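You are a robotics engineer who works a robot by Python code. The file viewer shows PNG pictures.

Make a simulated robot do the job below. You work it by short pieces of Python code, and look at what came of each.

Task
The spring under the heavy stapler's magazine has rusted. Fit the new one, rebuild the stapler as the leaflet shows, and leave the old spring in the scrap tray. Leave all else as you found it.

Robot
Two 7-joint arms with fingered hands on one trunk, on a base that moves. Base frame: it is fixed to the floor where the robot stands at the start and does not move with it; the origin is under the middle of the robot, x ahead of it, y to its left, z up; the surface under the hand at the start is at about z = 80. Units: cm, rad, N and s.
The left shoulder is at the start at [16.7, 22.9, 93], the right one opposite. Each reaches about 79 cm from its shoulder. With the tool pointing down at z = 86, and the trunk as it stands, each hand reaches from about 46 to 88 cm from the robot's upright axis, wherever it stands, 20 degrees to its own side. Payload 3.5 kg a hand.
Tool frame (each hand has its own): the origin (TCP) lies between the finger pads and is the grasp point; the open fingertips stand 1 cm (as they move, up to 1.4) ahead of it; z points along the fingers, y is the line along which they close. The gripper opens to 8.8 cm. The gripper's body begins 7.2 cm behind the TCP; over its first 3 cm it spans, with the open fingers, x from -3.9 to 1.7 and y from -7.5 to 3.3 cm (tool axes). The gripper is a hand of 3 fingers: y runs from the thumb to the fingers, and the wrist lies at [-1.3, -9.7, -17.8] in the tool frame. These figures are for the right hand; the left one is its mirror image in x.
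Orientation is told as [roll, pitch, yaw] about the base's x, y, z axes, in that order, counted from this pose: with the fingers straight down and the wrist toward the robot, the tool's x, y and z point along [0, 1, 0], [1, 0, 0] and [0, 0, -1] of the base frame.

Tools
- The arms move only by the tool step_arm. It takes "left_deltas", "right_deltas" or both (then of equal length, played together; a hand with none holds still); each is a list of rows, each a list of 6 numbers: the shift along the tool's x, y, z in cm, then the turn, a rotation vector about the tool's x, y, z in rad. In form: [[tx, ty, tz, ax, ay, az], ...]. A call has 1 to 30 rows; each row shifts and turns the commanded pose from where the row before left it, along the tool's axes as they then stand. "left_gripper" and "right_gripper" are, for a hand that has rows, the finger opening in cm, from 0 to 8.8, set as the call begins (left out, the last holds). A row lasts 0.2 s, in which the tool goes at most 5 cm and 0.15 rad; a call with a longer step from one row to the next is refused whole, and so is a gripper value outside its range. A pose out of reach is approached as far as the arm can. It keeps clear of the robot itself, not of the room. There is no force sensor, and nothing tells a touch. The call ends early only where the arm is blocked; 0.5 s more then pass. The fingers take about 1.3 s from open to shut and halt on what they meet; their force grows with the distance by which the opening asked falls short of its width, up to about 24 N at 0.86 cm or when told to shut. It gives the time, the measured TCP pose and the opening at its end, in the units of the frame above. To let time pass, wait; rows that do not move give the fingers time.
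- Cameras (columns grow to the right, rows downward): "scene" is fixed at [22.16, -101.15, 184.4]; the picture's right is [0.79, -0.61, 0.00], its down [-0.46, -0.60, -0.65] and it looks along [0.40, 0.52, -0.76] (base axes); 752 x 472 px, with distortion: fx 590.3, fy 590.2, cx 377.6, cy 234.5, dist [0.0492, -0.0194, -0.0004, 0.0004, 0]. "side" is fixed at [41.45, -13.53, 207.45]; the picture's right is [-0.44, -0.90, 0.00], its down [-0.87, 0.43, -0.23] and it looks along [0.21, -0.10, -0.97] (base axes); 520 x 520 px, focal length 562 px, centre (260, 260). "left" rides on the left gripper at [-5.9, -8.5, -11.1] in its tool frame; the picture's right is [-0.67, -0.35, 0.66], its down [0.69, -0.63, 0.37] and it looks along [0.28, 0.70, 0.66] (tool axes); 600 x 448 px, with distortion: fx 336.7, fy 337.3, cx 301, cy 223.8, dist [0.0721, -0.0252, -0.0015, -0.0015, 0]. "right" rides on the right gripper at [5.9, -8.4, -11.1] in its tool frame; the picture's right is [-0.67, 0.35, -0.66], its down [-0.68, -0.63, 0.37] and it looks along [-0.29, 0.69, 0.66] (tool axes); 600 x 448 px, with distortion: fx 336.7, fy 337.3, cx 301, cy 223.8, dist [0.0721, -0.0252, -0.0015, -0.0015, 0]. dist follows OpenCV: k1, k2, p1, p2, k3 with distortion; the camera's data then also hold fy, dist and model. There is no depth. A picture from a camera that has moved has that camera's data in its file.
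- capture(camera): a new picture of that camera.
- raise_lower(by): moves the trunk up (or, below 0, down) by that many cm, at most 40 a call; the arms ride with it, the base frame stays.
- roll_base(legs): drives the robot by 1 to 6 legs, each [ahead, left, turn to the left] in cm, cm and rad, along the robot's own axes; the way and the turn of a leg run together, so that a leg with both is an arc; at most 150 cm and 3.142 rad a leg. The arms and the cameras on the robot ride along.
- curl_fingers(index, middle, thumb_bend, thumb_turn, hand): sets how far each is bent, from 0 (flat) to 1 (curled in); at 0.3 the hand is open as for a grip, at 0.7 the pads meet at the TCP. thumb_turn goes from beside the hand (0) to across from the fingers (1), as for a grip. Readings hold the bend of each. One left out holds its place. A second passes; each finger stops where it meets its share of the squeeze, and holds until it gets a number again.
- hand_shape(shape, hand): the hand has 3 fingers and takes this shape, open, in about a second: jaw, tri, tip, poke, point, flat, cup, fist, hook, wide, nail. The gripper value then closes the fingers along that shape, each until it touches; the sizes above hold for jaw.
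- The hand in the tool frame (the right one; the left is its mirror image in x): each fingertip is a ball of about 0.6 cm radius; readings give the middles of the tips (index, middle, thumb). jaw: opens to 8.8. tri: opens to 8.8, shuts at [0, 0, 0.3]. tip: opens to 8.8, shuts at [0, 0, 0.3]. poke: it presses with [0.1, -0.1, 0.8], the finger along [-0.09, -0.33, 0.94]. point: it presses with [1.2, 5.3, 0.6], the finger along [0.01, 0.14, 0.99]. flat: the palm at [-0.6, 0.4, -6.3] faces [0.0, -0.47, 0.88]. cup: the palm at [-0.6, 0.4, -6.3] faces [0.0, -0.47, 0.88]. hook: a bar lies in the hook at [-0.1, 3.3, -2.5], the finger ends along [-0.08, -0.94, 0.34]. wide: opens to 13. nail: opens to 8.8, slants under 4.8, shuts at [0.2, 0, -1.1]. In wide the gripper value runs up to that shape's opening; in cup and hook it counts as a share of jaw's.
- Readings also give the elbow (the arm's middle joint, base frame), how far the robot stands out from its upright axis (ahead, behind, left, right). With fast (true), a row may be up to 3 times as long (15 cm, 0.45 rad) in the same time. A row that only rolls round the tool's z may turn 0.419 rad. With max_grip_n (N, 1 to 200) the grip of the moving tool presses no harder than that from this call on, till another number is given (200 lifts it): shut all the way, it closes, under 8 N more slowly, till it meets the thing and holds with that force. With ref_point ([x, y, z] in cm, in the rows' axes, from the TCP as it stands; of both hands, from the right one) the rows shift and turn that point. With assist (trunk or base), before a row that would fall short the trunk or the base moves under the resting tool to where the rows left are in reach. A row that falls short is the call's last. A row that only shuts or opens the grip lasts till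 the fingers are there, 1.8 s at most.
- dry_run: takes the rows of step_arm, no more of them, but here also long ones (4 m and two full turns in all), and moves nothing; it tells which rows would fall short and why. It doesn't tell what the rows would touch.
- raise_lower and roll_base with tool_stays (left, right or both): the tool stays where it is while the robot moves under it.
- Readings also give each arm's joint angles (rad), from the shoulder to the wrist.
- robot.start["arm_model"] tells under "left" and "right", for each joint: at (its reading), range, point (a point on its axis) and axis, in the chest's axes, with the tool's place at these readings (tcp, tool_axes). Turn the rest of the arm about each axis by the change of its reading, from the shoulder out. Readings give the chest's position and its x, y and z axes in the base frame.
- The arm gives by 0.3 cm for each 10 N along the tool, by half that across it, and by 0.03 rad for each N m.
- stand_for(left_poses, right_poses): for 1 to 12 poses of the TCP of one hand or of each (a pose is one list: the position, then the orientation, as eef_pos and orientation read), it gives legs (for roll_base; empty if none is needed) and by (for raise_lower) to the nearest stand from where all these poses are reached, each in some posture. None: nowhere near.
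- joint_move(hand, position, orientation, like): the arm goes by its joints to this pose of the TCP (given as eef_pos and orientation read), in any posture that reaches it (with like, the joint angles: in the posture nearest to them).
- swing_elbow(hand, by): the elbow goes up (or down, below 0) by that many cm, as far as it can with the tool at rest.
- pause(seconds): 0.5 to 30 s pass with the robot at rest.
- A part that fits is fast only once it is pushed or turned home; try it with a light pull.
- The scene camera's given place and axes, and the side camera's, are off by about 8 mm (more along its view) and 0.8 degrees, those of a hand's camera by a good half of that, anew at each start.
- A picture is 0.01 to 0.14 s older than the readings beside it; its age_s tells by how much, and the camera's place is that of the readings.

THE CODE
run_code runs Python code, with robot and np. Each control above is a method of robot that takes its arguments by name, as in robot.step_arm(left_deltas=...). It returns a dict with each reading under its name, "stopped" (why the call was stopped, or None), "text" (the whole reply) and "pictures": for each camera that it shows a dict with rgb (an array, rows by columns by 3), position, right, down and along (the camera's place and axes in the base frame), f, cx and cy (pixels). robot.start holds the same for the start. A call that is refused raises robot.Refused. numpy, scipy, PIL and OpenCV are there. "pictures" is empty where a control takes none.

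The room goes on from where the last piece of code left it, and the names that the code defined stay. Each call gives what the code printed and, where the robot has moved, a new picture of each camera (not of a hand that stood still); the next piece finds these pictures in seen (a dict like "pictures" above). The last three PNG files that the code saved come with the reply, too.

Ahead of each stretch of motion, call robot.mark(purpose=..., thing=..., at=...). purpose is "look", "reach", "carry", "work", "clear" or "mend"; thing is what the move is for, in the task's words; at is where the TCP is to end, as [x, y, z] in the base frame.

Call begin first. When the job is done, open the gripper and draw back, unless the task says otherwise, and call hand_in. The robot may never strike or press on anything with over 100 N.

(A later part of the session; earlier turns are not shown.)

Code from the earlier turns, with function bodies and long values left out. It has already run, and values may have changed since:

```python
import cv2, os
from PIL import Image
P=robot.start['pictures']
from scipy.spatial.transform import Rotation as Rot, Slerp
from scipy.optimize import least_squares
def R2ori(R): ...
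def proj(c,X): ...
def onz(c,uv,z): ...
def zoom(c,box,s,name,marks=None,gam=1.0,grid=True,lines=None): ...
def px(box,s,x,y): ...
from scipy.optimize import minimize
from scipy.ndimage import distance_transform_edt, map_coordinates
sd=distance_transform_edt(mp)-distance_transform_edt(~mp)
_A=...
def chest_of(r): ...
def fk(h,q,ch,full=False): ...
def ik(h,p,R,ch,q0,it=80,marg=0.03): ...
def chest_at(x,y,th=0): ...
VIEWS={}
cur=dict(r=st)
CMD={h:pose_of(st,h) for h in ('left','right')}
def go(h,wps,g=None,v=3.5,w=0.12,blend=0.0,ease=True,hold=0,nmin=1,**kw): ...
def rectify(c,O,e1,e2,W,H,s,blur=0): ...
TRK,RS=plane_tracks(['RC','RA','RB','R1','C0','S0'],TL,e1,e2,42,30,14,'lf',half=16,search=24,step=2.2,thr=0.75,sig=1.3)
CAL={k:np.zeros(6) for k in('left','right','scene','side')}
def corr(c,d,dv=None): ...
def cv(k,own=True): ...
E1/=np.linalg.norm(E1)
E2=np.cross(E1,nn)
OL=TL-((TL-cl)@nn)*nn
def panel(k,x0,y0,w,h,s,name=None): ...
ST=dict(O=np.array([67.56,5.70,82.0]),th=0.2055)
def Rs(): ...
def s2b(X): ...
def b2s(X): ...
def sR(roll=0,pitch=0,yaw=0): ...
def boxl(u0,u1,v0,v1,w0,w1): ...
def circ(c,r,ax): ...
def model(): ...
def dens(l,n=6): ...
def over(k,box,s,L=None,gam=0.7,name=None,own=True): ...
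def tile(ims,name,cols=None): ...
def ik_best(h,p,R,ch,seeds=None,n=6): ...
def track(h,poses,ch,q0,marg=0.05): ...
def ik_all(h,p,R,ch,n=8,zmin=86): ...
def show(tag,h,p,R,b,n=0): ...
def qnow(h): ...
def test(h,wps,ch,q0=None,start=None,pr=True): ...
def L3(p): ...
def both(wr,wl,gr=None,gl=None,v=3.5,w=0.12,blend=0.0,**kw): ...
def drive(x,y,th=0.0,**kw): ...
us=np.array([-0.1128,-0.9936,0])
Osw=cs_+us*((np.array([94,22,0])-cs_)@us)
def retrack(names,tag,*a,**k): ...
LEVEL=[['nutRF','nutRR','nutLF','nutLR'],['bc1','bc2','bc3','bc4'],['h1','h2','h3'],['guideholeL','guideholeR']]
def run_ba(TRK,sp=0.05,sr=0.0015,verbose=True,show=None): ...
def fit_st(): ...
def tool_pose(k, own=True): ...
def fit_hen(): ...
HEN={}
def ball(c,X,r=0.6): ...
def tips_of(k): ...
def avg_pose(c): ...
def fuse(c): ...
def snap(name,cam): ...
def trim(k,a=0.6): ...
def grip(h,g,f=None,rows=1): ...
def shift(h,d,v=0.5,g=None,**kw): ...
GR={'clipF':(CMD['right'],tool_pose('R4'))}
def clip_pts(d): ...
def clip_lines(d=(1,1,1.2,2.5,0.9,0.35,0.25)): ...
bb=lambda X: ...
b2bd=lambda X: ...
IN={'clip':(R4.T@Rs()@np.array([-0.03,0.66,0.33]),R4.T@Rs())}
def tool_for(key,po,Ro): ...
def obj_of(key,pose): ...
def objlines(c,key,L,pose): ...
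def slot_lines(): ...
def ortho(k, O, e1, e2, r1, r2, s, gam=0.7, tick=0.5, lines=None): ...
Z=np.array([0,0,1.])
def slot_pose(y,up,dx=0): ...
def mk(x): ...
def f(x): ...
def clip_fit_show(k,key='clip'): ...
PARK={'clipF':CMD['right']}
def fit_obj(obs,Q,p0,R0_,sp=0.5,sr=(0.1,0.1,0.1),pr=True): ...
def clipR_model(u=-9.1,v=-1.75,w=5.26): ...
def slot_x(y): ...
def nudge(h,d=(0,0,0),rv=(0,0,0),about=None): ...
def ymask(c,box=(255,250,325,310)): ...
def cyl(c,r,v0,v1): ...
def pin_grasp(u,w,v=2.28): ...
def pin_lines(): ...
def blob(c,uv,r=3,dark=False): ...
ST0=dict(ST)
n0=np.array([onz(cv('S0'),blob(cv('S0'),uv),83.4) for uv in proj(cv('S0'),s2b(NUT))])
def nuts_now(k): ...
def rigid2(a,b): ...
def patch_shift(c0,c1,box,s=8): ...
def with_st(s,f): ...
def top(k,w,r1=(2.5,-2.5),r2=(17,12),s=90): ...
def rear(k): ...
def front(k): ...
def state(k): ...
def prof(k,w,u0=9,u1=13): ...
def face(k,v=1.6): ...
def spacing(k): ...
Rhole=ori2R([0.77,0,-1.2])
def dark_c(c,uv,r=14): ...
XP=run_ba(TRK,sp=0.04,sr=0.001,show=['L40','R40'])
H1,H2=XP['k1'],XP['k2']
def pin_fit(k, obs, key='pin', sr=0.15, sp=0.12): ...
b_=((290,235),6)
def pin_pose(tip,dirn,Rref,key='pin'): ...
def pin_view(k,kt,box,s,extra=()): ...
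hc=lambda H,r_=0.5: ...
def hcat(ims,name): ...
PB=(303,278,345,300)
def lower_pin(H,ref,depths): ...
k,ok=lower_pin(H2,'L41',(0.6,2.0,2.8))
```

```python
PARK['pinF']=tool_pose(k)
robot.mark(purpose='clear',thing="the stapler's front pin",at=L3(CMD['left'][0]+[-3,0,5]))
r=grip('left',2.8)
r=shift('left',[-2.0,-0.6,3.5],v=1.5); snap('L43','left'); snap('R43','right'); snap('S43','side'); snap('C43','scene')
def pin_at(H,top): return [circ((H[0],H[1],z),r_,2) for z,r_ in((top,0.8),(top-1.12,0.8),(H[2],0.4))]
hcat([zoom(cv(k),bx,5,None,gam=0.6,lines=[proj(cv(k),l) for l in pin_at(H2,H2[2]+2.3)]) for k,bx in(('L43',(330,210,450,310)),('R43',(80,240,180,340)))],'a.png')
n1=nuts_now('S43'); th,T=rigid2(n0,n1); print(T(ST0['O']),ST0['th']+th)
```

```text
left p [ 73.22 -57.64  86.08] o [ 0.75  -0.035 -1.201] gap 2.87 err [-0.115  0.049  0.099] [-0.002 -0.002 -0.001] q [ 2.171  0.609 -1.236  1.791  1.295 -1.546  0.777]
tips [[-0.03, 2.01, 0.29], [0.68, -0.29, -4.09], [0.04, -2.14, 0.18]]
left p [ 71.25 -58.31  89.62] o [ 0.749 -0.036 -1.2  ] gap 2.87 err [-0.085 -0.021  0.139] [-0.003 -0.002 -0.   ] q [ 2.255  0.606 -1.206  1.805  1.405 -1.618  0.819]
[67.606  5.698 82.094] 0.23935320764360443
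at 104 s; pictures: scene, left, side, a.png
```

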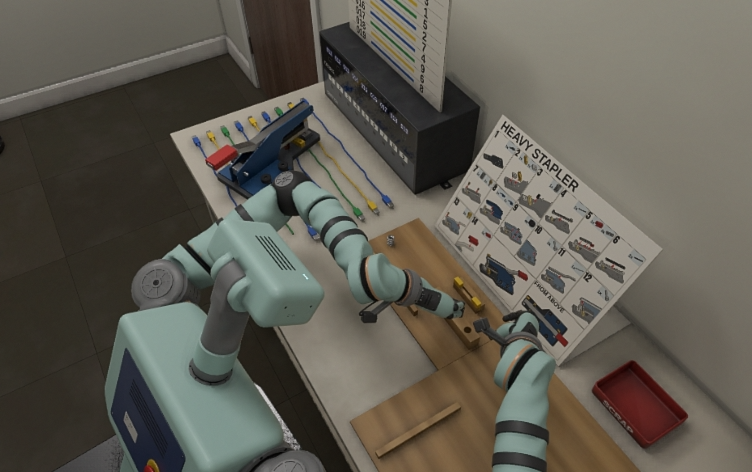

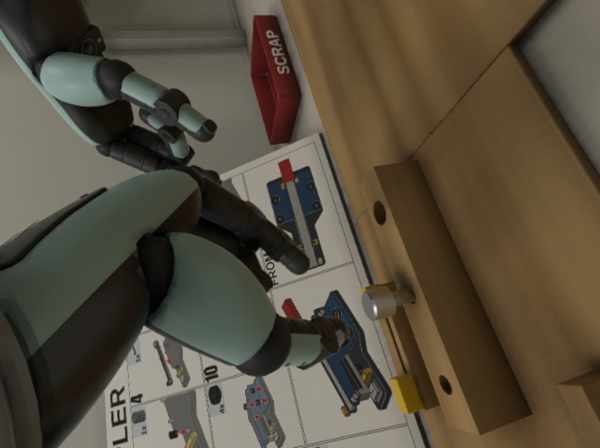

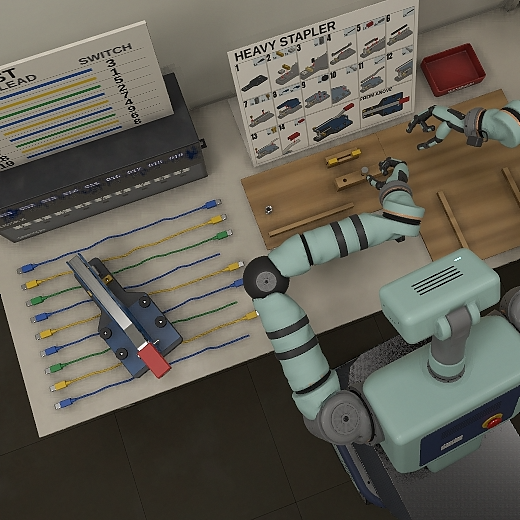

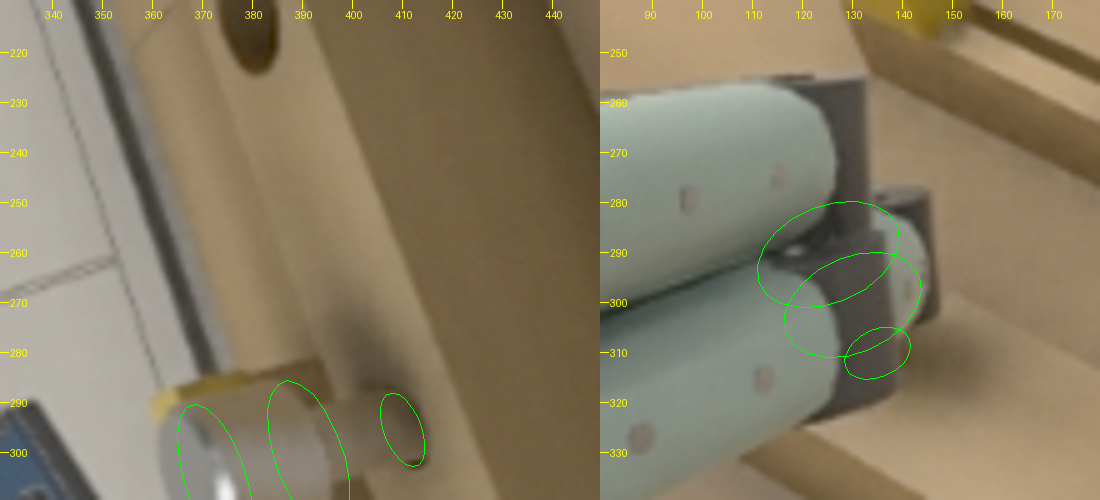

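```python
ST.update(O=np.array([67.606,5.72,82.094]),th=0.2394)
def vcam2(h,p,R):
    t,M=HEN[h]; Mb=M@R.T; c=dict(P[h]); c.update(position=p+R@t,right=Mb[0],down=Mb[1],along=Mb[2]); return corr(c,CAL[h])
A=(13,-4); chA=chest_at(*A)
G=s2b([(-4,0,6),(-4,0,14),(14,0,8),(14,0,14),(6.4,0,0),(-9,0,3)])
def vis(h,p,R,G):
    c=vcam2(h,p,R); uv=proj(c,G); 
    if h=='left': uv[:,0]=602-uv[:,0]
    return map_coordinates(sd,[uv[:,1]+400,uv[:,0]+400],order=1,mode='nearest'),uv,b2s(c['position'])
best=[]
for u in(2,6,10,14):
  for v in(-12,-15,-18):
    for w in(6,9):
      for ro in(0.9,1.1,1.3):
        for ya in(-0.2,0.1,0.4,0.7):
            p=s2b((u,v,w)); R=sR(ro,0,ya); s,uv,cp=vis('right',p,R,G)
            if s.min()>0: best.append((np.linalg.norm(cp-[3,0,7]),u,v,w,ro,ya,s.min().round(0),cp.round(0)))
best.sort(key=lambda b:b[0]); n_=0
for b in best:
    q,e,a=ik('right',s2b(b[1:4]),sR(b[4],0,b[5]),chA,qnow('right'),marg=0.1)
    if e<0.05 and a<0.01:
        print(b,q.round(2),fk('right',q,chA,True)[3][3].round(0)); n_+=1
        if n_>5: break
print(len(best))
```

```text
(np.float64(25.207351195510153), 2, -12, 9, 1.1, 0.4, np.float64(16.0), array([ -3., -22.,  19.])) [ 1.7   1.06 -0.81  1.62 -1.19  1.05 -2.9 ] [ 55. -44.  89.]
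(np.float64(25.831992560673736), 2, -12, 9, 1.3, 0.4, np.float64(15.0), array([ -2., -23.,  17.])) [ 1.56  0.99 -0.68  1.6  -1.11  1.03 -2.9 ] [ 55. -44.  86.]
(np.float64(28.554963841597274), 2, -15, 9, 1.3, 0.4, np.float64(40.0), array([ -2., -26.,  17.])) [ 1.41  0.84 -0.34  1.56 -1.46  1.34 -2.9 ] [ 55. -42.  81.]
33
at 104 s; pictures: none, as the robot has not moved
```

```python
def plan_obs(h,G,ch,q0,keep,wmin=6,dist=20,elev=None):
    rg=_A[h]['rg']; cen=G.mean(0)
    def f(q):
        p,R,axs,pts_=fk(h,q,ch,True); s,uv,cp=vis(h,p,R,G); c=vcam2(h,p,R)
        tips=b2s(np.array([[0,3,0.5],[0,-3,0.5],[0,5,-5],[0,-5,-6]])@R.T+p)
        pen=np.sum(np.maximum(0,15-s)**2)*0.01+np.sum(np.maximum(0,wmin-tips[:,2])**2)+keep(tips,cp)
        pen+=200*np.sum(np.maximum(0,q-(rg[:,1]-0.25))**2+np.maximum(0,rg[:,0]+0.25-q)**2)+0.3*max(0,91-pts_[3][2])**2+0.3*max(0,92-pts_[5][2])**2
        d=c['position']-cen; el=np.arcsin(d[2]/np.linalg.norm(d))
        return pen+0.1*(np.linalg.norm(d)-dist)**2+0.5*np.sum((q-q0)**2)+(0 if elev is None else 10*(el-elev)**2)
    r=minimize(f,q0,method='BFGS'); r=minimize(f,r.x,method='Nelder-Mead',options=dict(maxiter=2000)); p,R=fk(h,r.x,ch)
    s,uv,cp=vis(h,p,R,G); print('tcp',b2s(p).round(1),'ori',R2ori(Rs().T@R).round(2),'cam',cp.round(1),'vis',s.min().round(0),'q',r.x.round(2),'el',fk(h,r.x,ch,True)[3][3].round(0),round(r.fun,1))
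    return p,R
keepR=lambda tips,cp:np.sum(np.maximum(0,tips[:,1]+8)**2)
G=s2b([(-4,0,6),(-4,0,13),(14,0,7),(14,0,13),(6.4,0,0)])
OB1=plan_obs('right',G,chA,np.array([1.8,1.0,-1.0,1.8,-1.6,1.0,-2.5]),keepR,dist=22,elev=0.4)
Rlev=sR(-0.2,0,-np.pi/2)
print(Rs().T@Rlev)
qq=test('left',[(s2b((-5.1,0,15))+[-1.5,-44,0],Rlev)],chest_of(cur['r']))
qq=test('left',[(s2b((-5.1,0,8)),Rlev),(s2b((-5.1,0,16)),Rlev)],chA,q0=qq,start=(s2b((-5.1,0,15)),Rlev))
```

```text
tcp [ 0.8 -9.3  6.8] ori [ 0.73 -0.16  0.35] cam [ -7.6 -15.4  16.9] vis 15.0 q [ 1.8   1.11 -0.92  1.88 -1.65  0.9  -2.59] el [ 55. -45.  92.] 0.0
[[ 0.98   0.    -0.199]
 [ 0.    -1.    -0.   ]
 [-0.199  0.    -0.98 ]]
   left [ 61.2 -39.5  97.1] q [ 2.12  1.22 -0.89  1.79  2.72 -1.69  0.48] el [ 52.  -7. 101.] miss 0.00
   left [62.7  4.5 90.1] q [ 1.94  1.25 -0.88  1.93  2.57 -1.54  0.4 ] el [53. 39. 97.] miss 0.00
   left [62.7  4.5 98.1] q [ 2.15  1.22 -0.9   1.75  2.75 -1.72  0.49] el [ 53.  37. 101.] miss 0.00
at 104 s; pictures: none, as the robot has not moved
```

```python
plev=s2b((-5.1,0,7.95))-Rlev@np.array([0,-0.1,0.3])
robot.mark(purpose='reach',thing="the stapler's lever",at=L3(plev))
r=go('left',[(plev+[-1.5,-44,13],Rlev)],g=4.2,max_grip_n=200)
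print(r['left_elbow'])
if r['left_elbow'][2]>102.5:
    drive(*A)
    r=robot.hand_shape(shape='jaw',hand='left'); cur['r']=r
    r=both([OB1],[(plev+[0,0,3.5],Rlev)],gl=4.2)
    print(r['left_fingertips'])
    snap('L44','left'); snap('R44','right')
```

```text
left p [ 61.26 -39.43 103.64] o [-0.199 -0.001 -1.332] gap 4.12 err [0.027 0.142 0.302] [-0.001 -0.001 -0.001] q [ 2.297  1.169 -0.915  1.613  2.866 -1.857  0.565]
[51.66, -8.5, 104.2]
base [13.35, -4.05, 0.007] None
right p [70.45 -2.98 88.94] o [ 0.73  -0.156  0.587] gap 2.87 err [-0.111  0.182  0.012] [-0.002  0.003  0.003] q [ 2.004  1.204 -1.218  1.922 -1.456  0.684 -2.555]
left p [62.73  4.68 93.74] o [-0.2   -0.001 -1.33 ] gap 4.18 err [-0.003  0.252 -0.098] [-0.001 -0.     0.001] q [ 2.014  1.241 -0.862  1.878  2.644 -1.614  0.449]
[[-0.52, 2.68, 0.29], [0.92, 2.8, 0.28], [-0.03, -2.71, 0.32]]
at 112 s; pictures: scene, right, left, side
```

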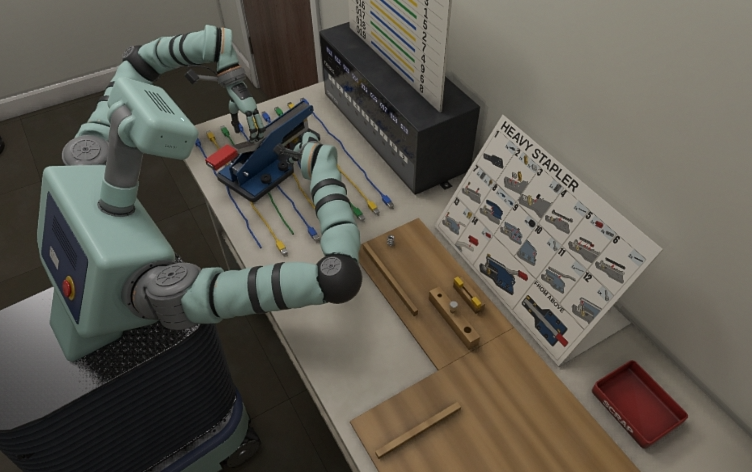

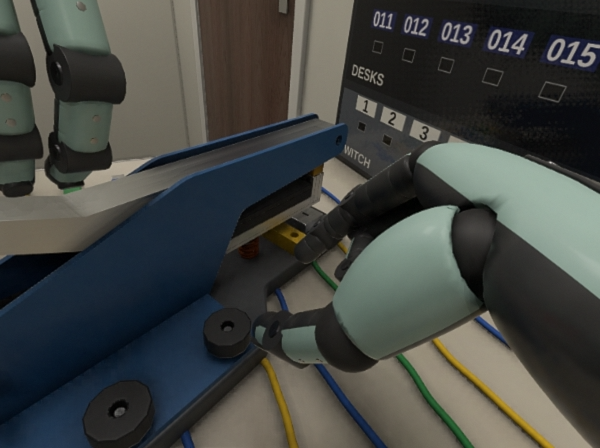

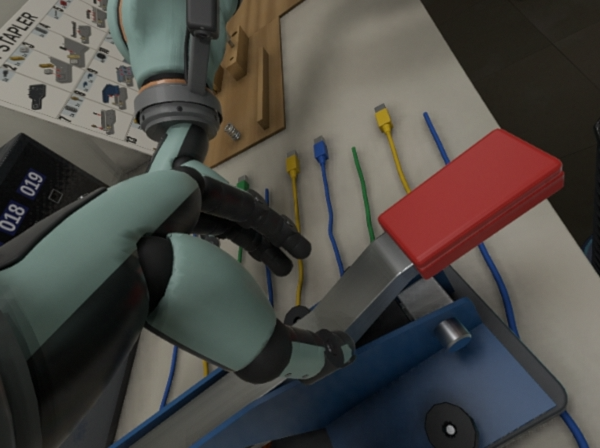

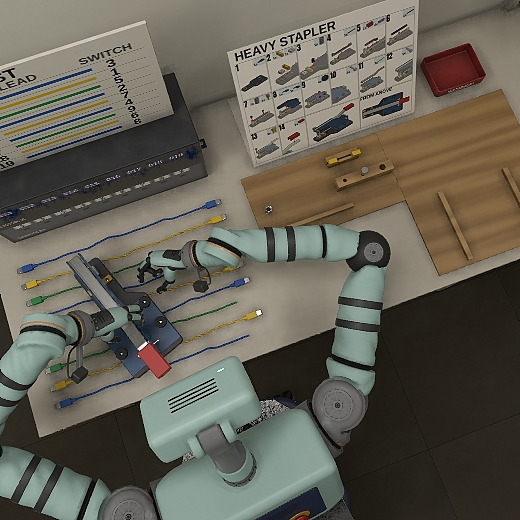

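```python
RS2=retrack(['L2','R2','R3','R15','L39','R44','L1','L0','R0'],'sw',Osw,us,np.array([0,0,-1.]),44,17,12,half=13,search=8,step=1.7,thr=0.8)
XP=run_ba(TRK,sp=0.04,sr=0.001,show=['R44','L39'])
keep=dict(ST); fit_st(); ST0=dict(ST); ST.update(keep)
def side(k,v,r1,r2,s,tick=1,gam=0.55): return ortho(k,s2b((0,v,0)),Rs()[:,0],Z,r1,r2,s,gam=gam,tick=tick)
def plan(k,w,r1,r2,s,tick=1,gam=0.55): return ortho(k,s2b((0,0,w)),Rs()[:,0],Rs()[:,1],r1,r2,s,gam=gam,tick=tick)
for k,uv in(('R44',(228,325)),('R44',(120,408)),('L44',(450,425))): print(b2s(onz(cv(k),np.array(uv),ST['O'][2]+1.45)))
tile([side('R44',-1.55,(-9,17),(10,0),66),side('R44',-1.1,(-9,17),(10,0),66)],'a.png',1)
hcat([side('L44',1.1,(-12,-1),(12,2),60),side('L44',2.7,(-11,-7),(5,1),100,tick=0.5),plan('L44',1.45,(-8,-3.5),(7.5,3.5),80,tick=0.5)],'b.png')
```

```text
sw 50 Counter({'L0': 33, 'L2': 29, 'L39': 28, 'L1': 26, 'R0': 22, 'R15': 20, 'R2': 16, 'R3': 14, 'R44': 14})
left [ 0.089 -0.351 -0.444] [ 1.9 -0.5  2. ] +- [0.06 0.05 0.05] [1.2 1.3 0.9]
right [-0.055  0.294  0.649] [ 0.7 -3.   1.3] +- [0.04 0.04 0.03] [0.8 1.  0.8]
R44 14 med 0.05 max 0.1 sw29 [-0.01  0.01 -0.02 -0.63  0.51  0.22]
L39 28 med 0.07 max 1.1 sw49 [ 0.01  0.    0.01  0.38 -0.23  0.32]
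{'O': array([67.583,  5.49 , 82.063]), 'th': np.float64(0.20656506592957868)}
[ 0.11  -5.402  1.45 ]
[-5.705 -5.448  1.45 ]
[-5.919  5.281  1.45 ]
at 112 s; pictures: a.png, b.png
```

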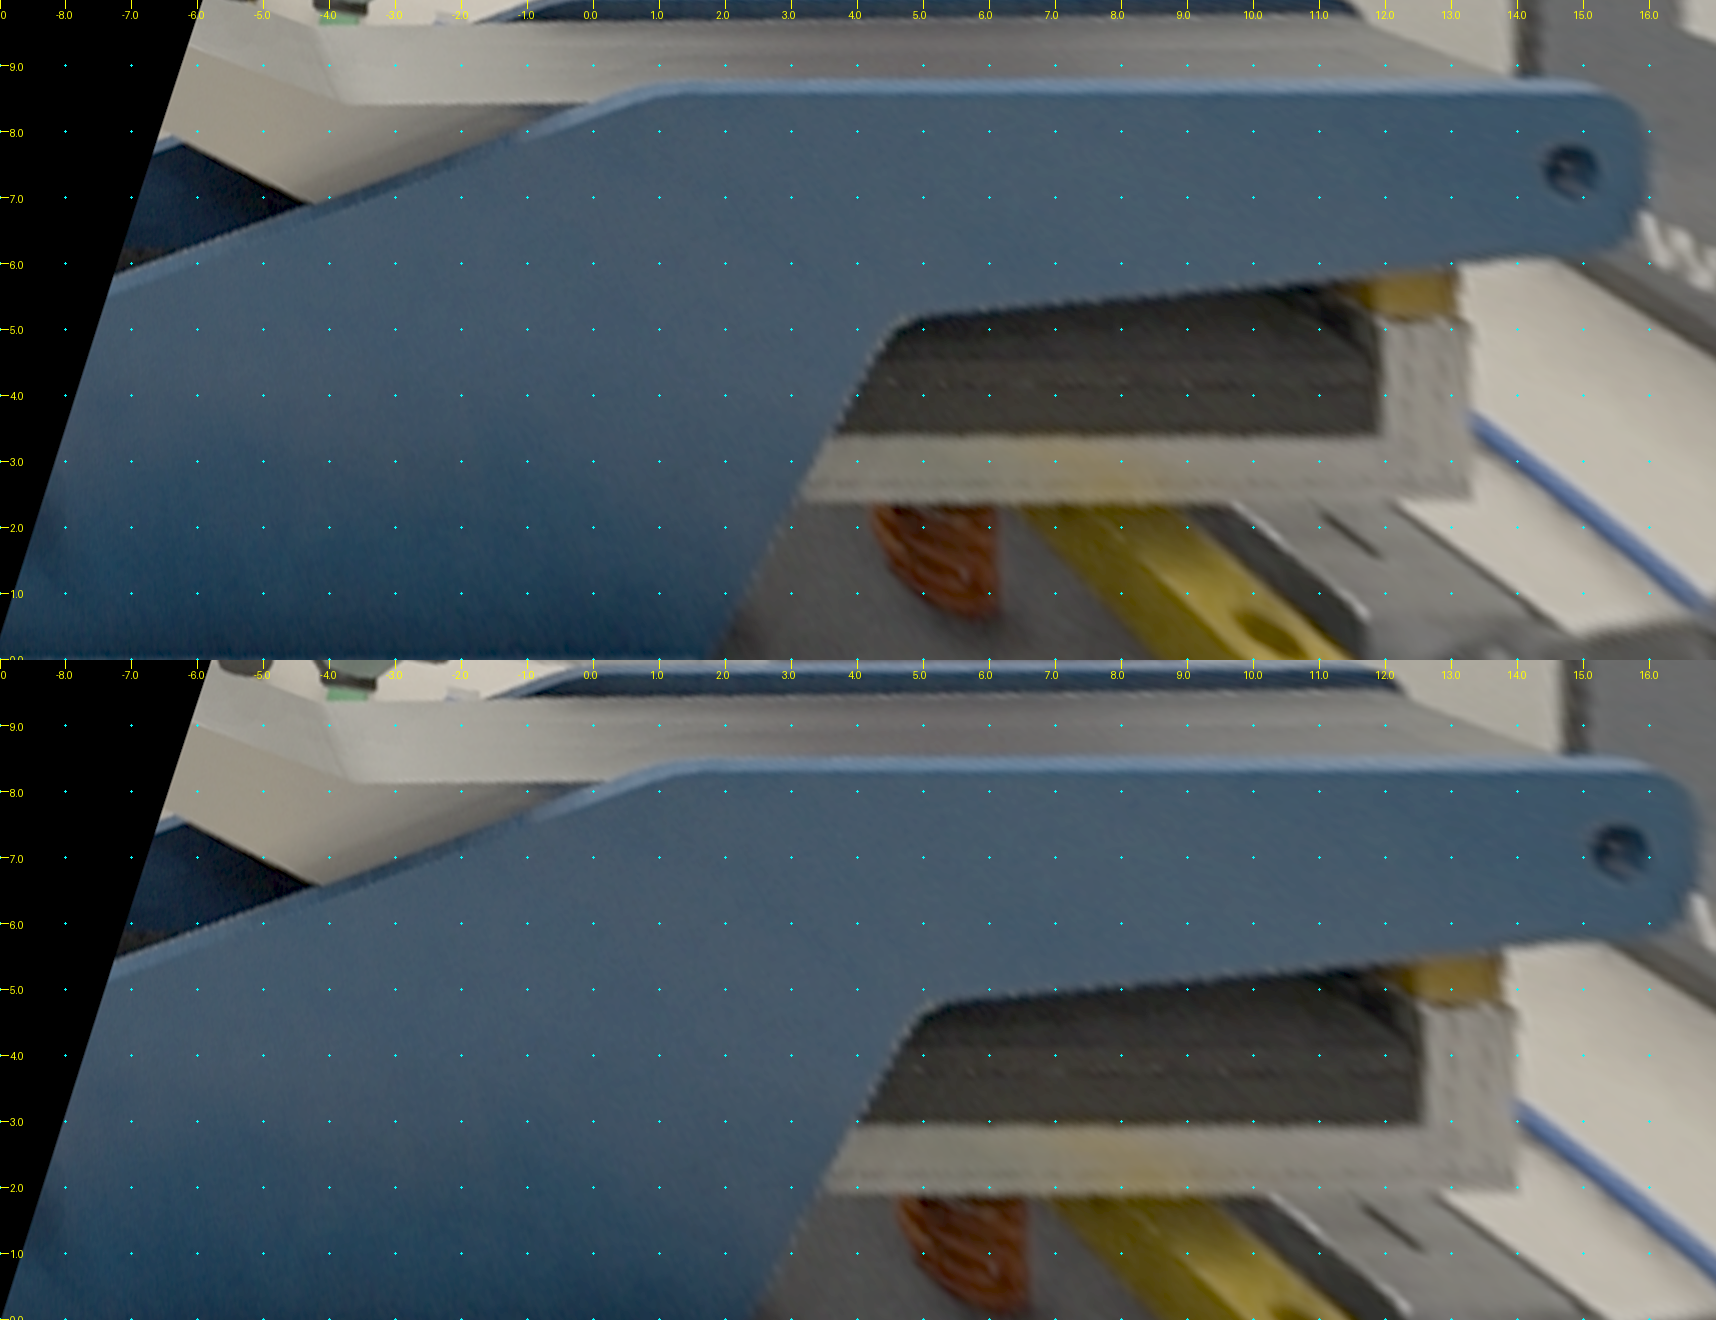

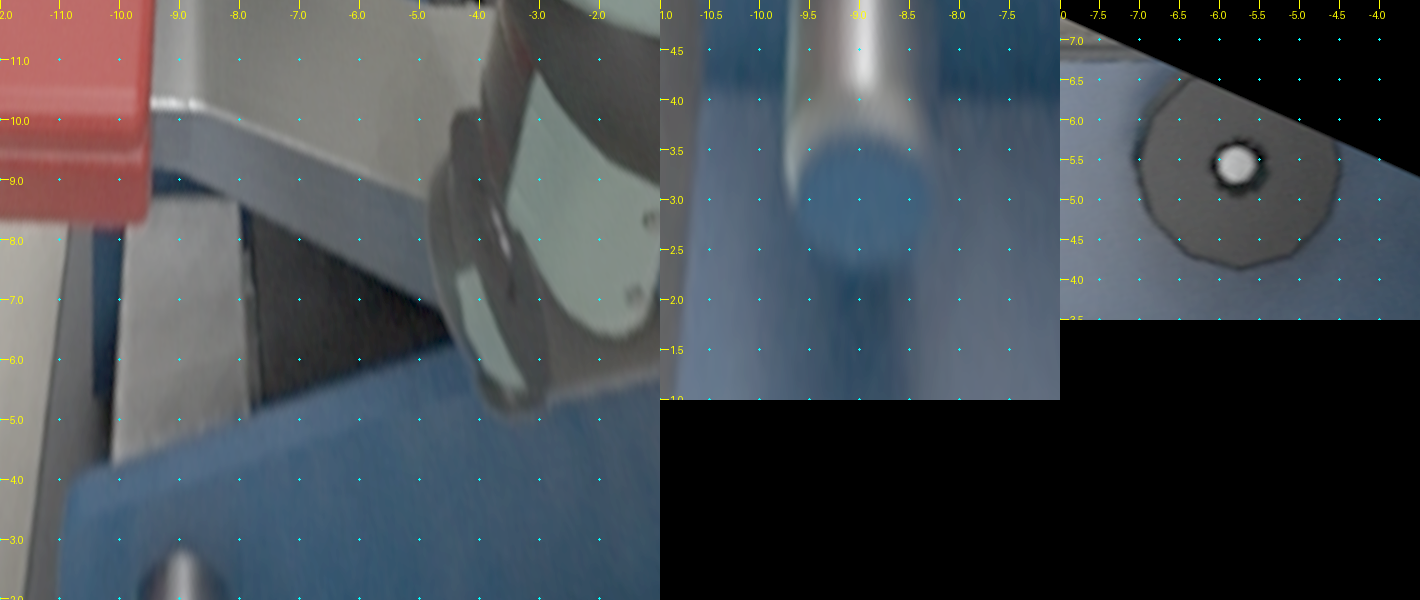

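```python
ST['O']=s2b((0.06,0,-0.02)); Uu,Vv=Rs()[:,0],Rs()[:,1]
trim('L44',0.8)
plev=s2b((-4.85,0,7.95))-Rlev@np.array([0,0.0,0.3])
r=go('left',[(plev,Rlev)],v=1.2,g=3.6)
r=grip('left',0,200); snap('L45','left'); snap('R45','right'); print(b2s(tips_of('L45')))
GR['lever']=tool_pose('L45'); GR['lever_cmd']=CMD['left']
robot.mark(purpose='work',thing="the stapler's lever",at=L3(plev+[0,0,6]))
r=shift('left',[0,0,0.6],v=0.2); snap('L46','left'); snap('R46','right')
r=shift('left',[0,0,0.8],v=0.3); snap('L47','left'); snap('R47','right'); print(r['left_fingertips'])
tile([side(k,-1.1,(-7,17),(12,5.5),60) for k in('R45','R46','R47')],'a.png',1)
```

```text
trim left [-0.05  0.19 -0.08] [-0.1 -0.6  3. ]
left p [62.97  4.73 90.37] o [-0.2   -0.003 -1.33 ] gap 3.59 err [-0.041  0.132  0.052] [-0.003 -0.001  0.001] q [ 1.923  1.248 -0.857  1.93   2.566 -1.548  0.403]
left p [62.84  4.67 90.35] o [-0.2   -0.003 -1.332] gap 1.7 err [-0.171  0.072  0.032] [-0.003 -0.001 -0.001] q [ 1.922  1.248 -0.857  1.932  2.566 -1.546  0.403]
tips [[0.05, 1.33, 0.32], [1.06, 1.48, 0.36], [0.1, -1.54, 0.28]]
[[-4.923 -1.272  7.863]
 [-3.941 -1.421  7.623]
 [-4.869  1.599  7.887]]
left p [63.03  4.65 90.72] o [-0.203 -0.001 -1.333] gap 1.63 err [ 0.019  0.052 -0.198] [-0.002  0.003 -0.002] q [ 1.934  1.244 -0.857  1.92   2.581 -1.56   0.407]
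left p [63.04  4.54 91.58] o [-0.203 -0.002 -1.333] gap 1.55 err [ 0.029 -0.058 -0.138] [-0.003  0.002 -0.002] q [ 1.957  1.243 -0.857  1.906  2.601 -1.578  0.419]
[[-0.49, 1.31, 0.33], [0.96, 1.39, 0.27], [0.24, -1.64, 0.16]]
at 118 s; pictures: scene, left, side, a.png
```

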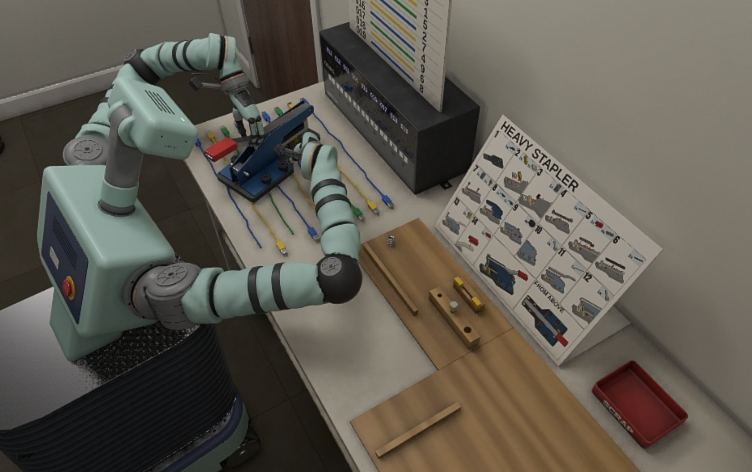

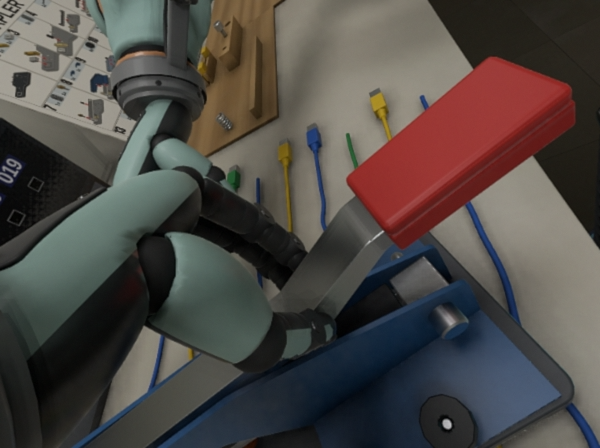

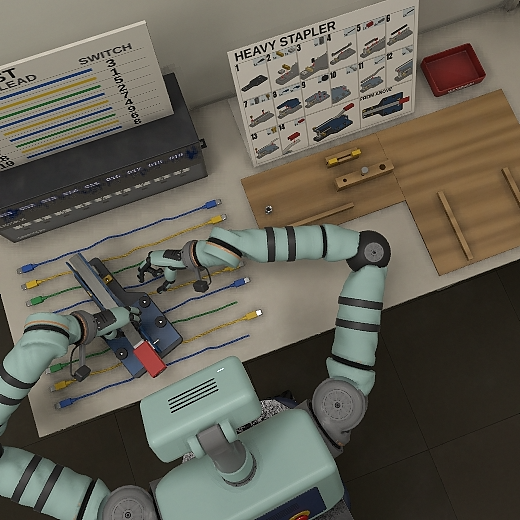

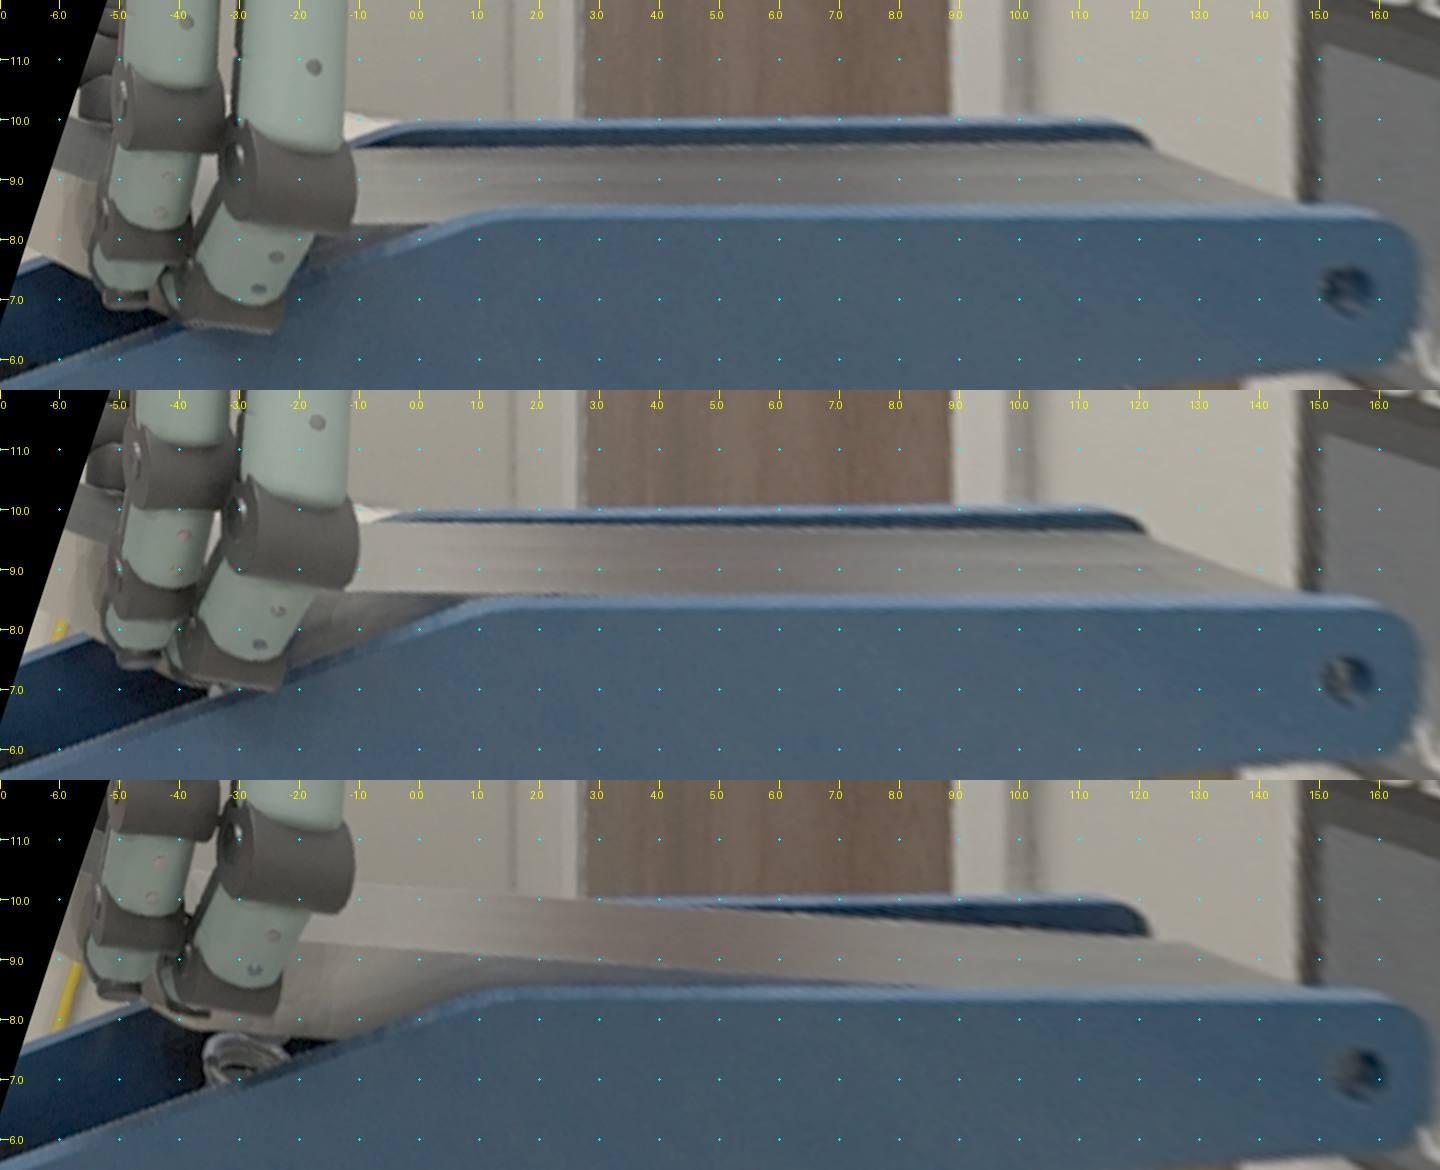

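```python
robot.mark(purpose='mend',thing="the stapler's lever",at=L3(GR['lever_cmd'][0]))
r=shift('left',[0,0,-0.7],v=0.25); snap('L48','left'); snap('R48','right')
r=shift('left',[0,0,-0.55],v=0.2); snap('L49','left'); snap('R49','right'); print(r['left_fingertips'])
tile([side(k,-1.1,(-7,17),(10.5,5.5),55) for k in('R44','R48','R49')],'a.png',1)
```

```text
left p [62.99  4.75 91.15] o [-0.199 -0.002 -1.331] gap 1.55 err [-0.021  0.152  0.132] [-0.002 -0.001  0.   ] q [ 1.941  1.244 -0.857  1.916  2.583 -1.566  0.412]
left p [62.88  4.68 90.64] o [-0.2   -0.002 -1.334] gap 1.56 err [-0.131  0.082  0.172] [-0.002 -0.    -0.003] q [ 1.927  1.244 -0.855  1.927  2.571 -1.553  0.407]
[[-0.93, 1.3, 0.28], [0.94, 1.4, 0.35], [-0.15, -1.62, 0.21]]
at 120 s; pictures: scene, left, side, a.png
```

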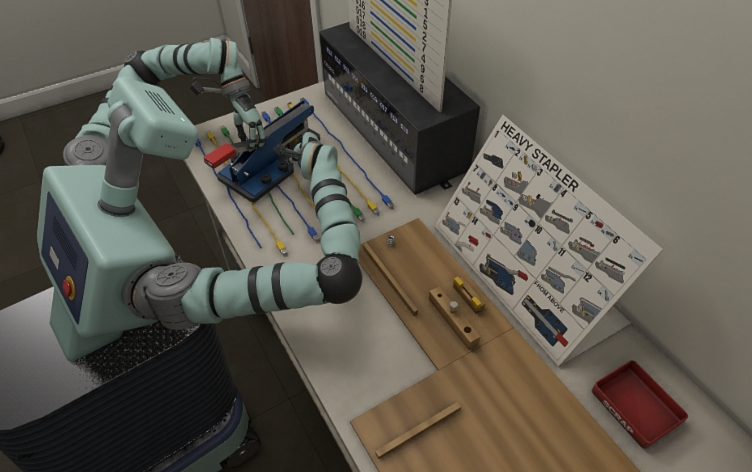

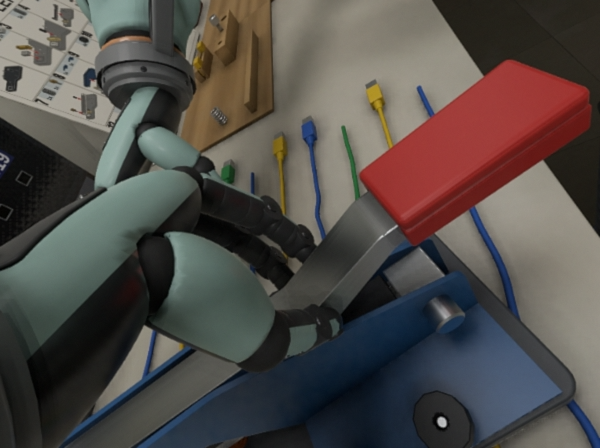

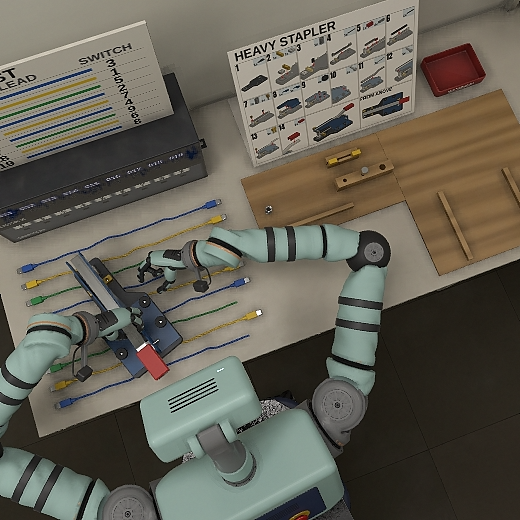

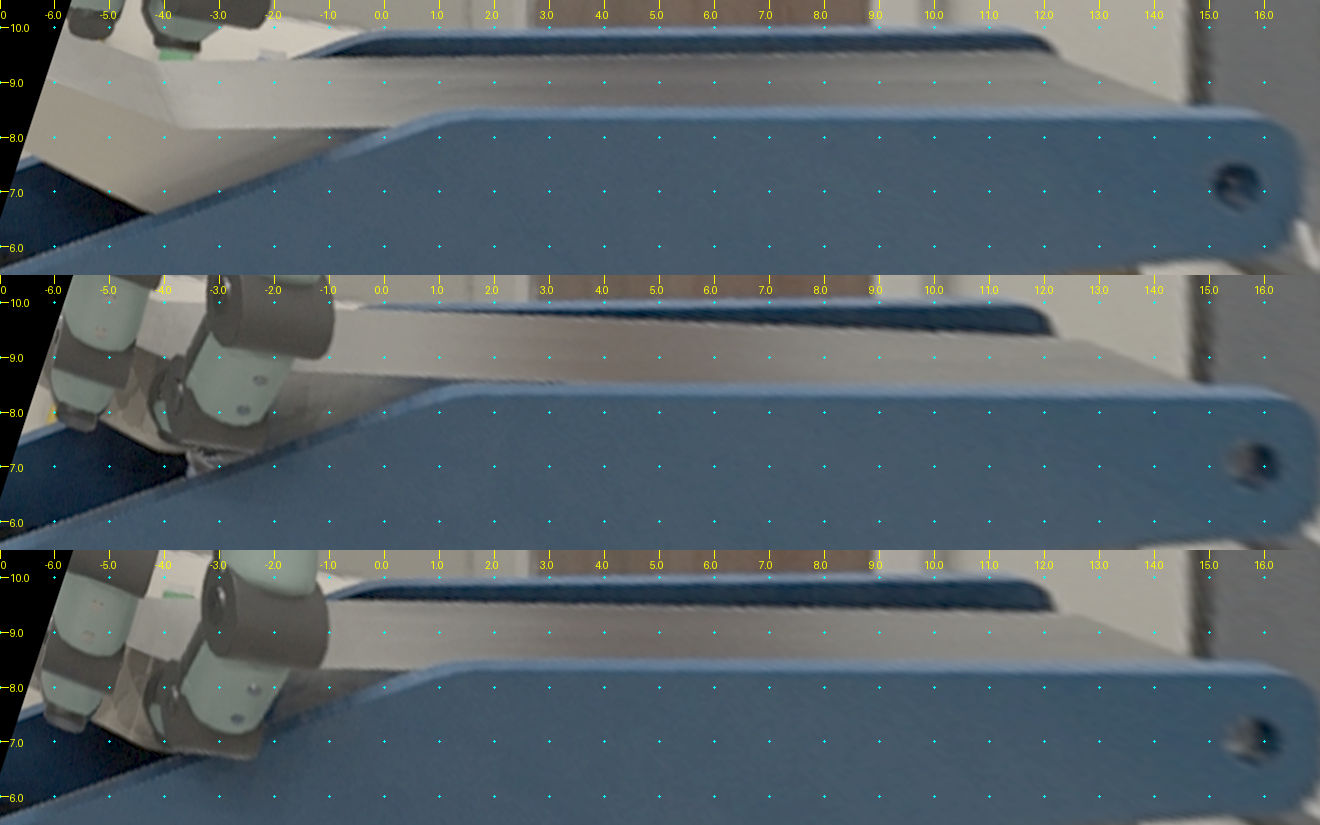

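```python
r=shift('left',[0,0,-0.25],v=0.2); snap('L50','left'); snap('R50','right')
robot.mark(purpose='clear',thing="the stapler's lever",at=L3(CMD['left'][0]+[0,0,4]))
r=grip('left',3.8); snap('L51','left')
r=shift('left',[0,0,4.0],v=1.5); snap('L52','left'); snap('R52','right')
for k in('L44','L45','L46','L47','L48','L49','L50','L51','L52'): print(k,((tool_pose(k)[0]-VIEWS[k]['cmd'][0])@Rs()).round(2),end='; ')
tile([side(k,-1.1,(-7,17),(10.5,1.5),55) for k in('R44','R52')],'a.png',1)
```

```text
left p [63.05  4.61 90.21] o [-0.202 -0.002 -1.332] gap 1.52 err [ 0.039  0.012 -0.008] [-0.002  0.001 -0.001] q [ 1.918  1.246 -0.855  1.93   2.564 -1.548  0.401]
left p [63.05  4.72 90.22] o [-0.202 -0.002 -1.332] gap 3.82 err [0.039 0.122 0.002] [-0.002  0.001 -0.001] q [ 1.918  1.246 -0.855  1.932  2.564 -1.548  0.401]
tips [[-0.64, 2.48, 0.44], [0.87, 2.49, 0.28], [0.02, -2.59, 0.18]]
left p [63.01  4.65 94.18] o [-0.199 -0.001 -1.335] gap 3.83 err [-0.001  0.052 -0.038] [-0.001 -0.001 -0.004] q [ 2.021  1.232 -0.859  1.855  2.658 -1.637  0.45 ]
L44 [-0.    0.19 -0.08]; L45 [-0.12  0.06 -0.06]; L46 [-0.03  0.04 -0.18]; L47 [-0.04 -0.03 -0.15]; L48 [-0.03  0.12  0.06]; L49 [-0.11  0.06  0.05]; L50 [0.01 0.   0.06]; L51 [-0.05  0.11 -0.02]; L52 [-0.07  0.04 -0.06];
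at 124 s; pictures: scene, left, side, a.png
```

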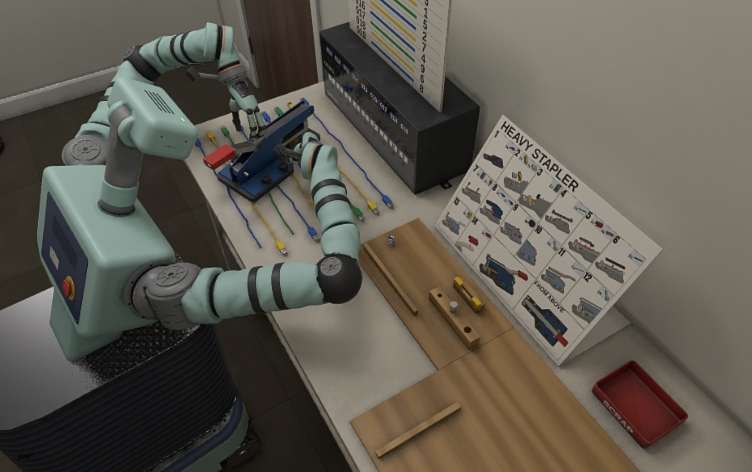

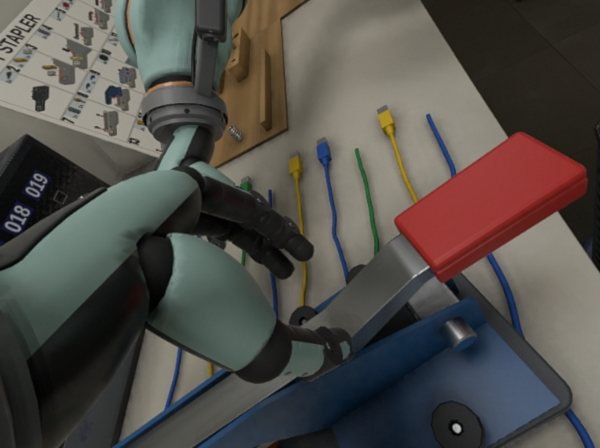

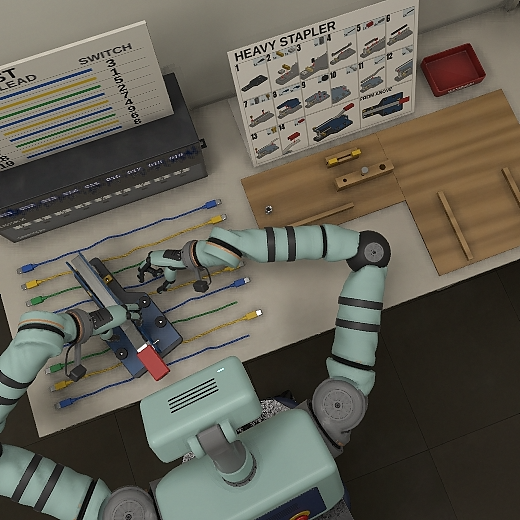

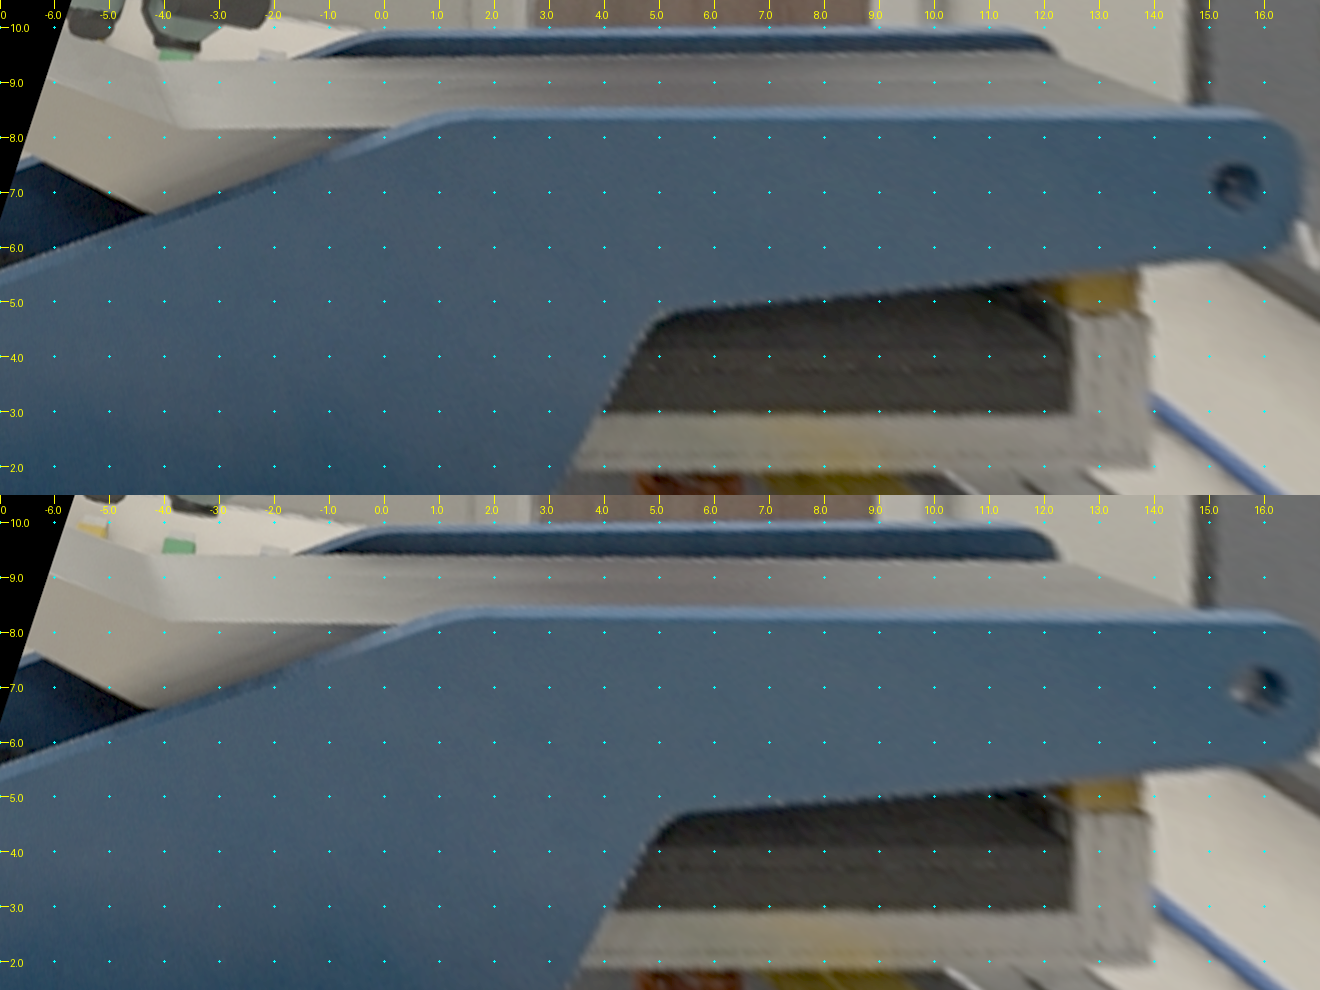

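```python
Rpin=sR(-0.8,0,0)
for b in [(13,-4),(8,-14),(4,-18),(8,-24),(2,-10)]:
    ch=chest_at(*b); d=np.array([b[0]-13.35,b[1]+4.05,0]); print(b)
    test('left',[(s2b((-9,8,8)),Rpin),(pin_grasp(-9,3.07),Rpin),(pin_grasp(-9,3.07,8),Rpin)],ch,start=(CMD['left'][0]+d,CMD['left'][1]))
```

```text
(13, -4)
   left [57.  11.4 90.1] q [-0.45  1.89  1.47  2.46  1.88 -1.07  2.09] el [ 34.  48. 100.] miss 2.18
   left [58.4  6.  85.3] q [-0.51  2.15  1.34  2.46  1.49 -0.96  2.42] el [ 40.  44. 103.] miss 2.93
   left [57.  11.6 85.3] q [-0.65  1.89  1.43  2.46  1.69 -0.88  1.99] el [ 34.  48. 100.] miss 3.25
(8, -14)
   left [57.  11.4 90.1] q [ 1.46  2.4  -0.86  2.44  2.23 -0.42  1.16] el [ 19.  34. 106.] miss 0.00
   left [58.4  6.  85.3] q [ 0.71  2.52 -0.34  2.46  2.81  0.08  0.46] el [ 26.  29. 113.] miss 0.54
   left [57.  11.6 85.3] q [ 1.09  2.47 -0.78  2.46  2.81 -0.1   0.35] el [ 21.  32. 110.] miss 0.47
(4, -18)
   left [57.  11.4 90.1] q [ 1.43  2.3  -0.9   2.24  2.4  -0.49  0.92] el [ 17.  32. 105.] miss 0.00
   left [58.4  6.  85.3] q [ 0.77  2.32 -0.41  2.32  1.7  -0.13  1.53] el [ 23.  29. 109.] miss 0.00
   left [57.  11.6 85.3] q [ 1.4   2.27 -1.03  2.29  2.26 -0.33  0.88] el [ 18.  32. 105.] miss 0.00
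(8, -24)
   left [57.  11.4 90.1] q [ 1.61  2.47 -1.18  2.2   2.81 -0.62  0.46] el [ 16.  24. 105.] miss 0.00
   left [58.4  6.  85.3] q [ 1.37  2.39 -1.05  2.36  2.58 -0.28  0.53] el [ 20.  25. 106.] miss 0.00
   left [57.  11.6 85.3] q [ 1.66  2.43 -1.37  2.25  2.73 -0.5   0.35] el [ 17.  25. 104.] miss 0.00
(2, -10)
   left [57.  11.4 90.1] q [ 1.64  1.98 -0.88  2.32  1.75 -0.75  1.77] el [ 23.  42. 101.] miss 0.00
   left [58.4  6.  85.3] q [ 1.6   1.73 -0.91  2.37  1.36 -0.89  2.16] el [30. 41. 97.] miss 0.00
   left [57.  11.6 85.3] q [ 1.51  1.98 -0.93  2.37  1.49 -0.61  1.86] el [ 23.  42. 100.] miss 0.00
at 124 s; pictures: none, as the robot has not moved
```

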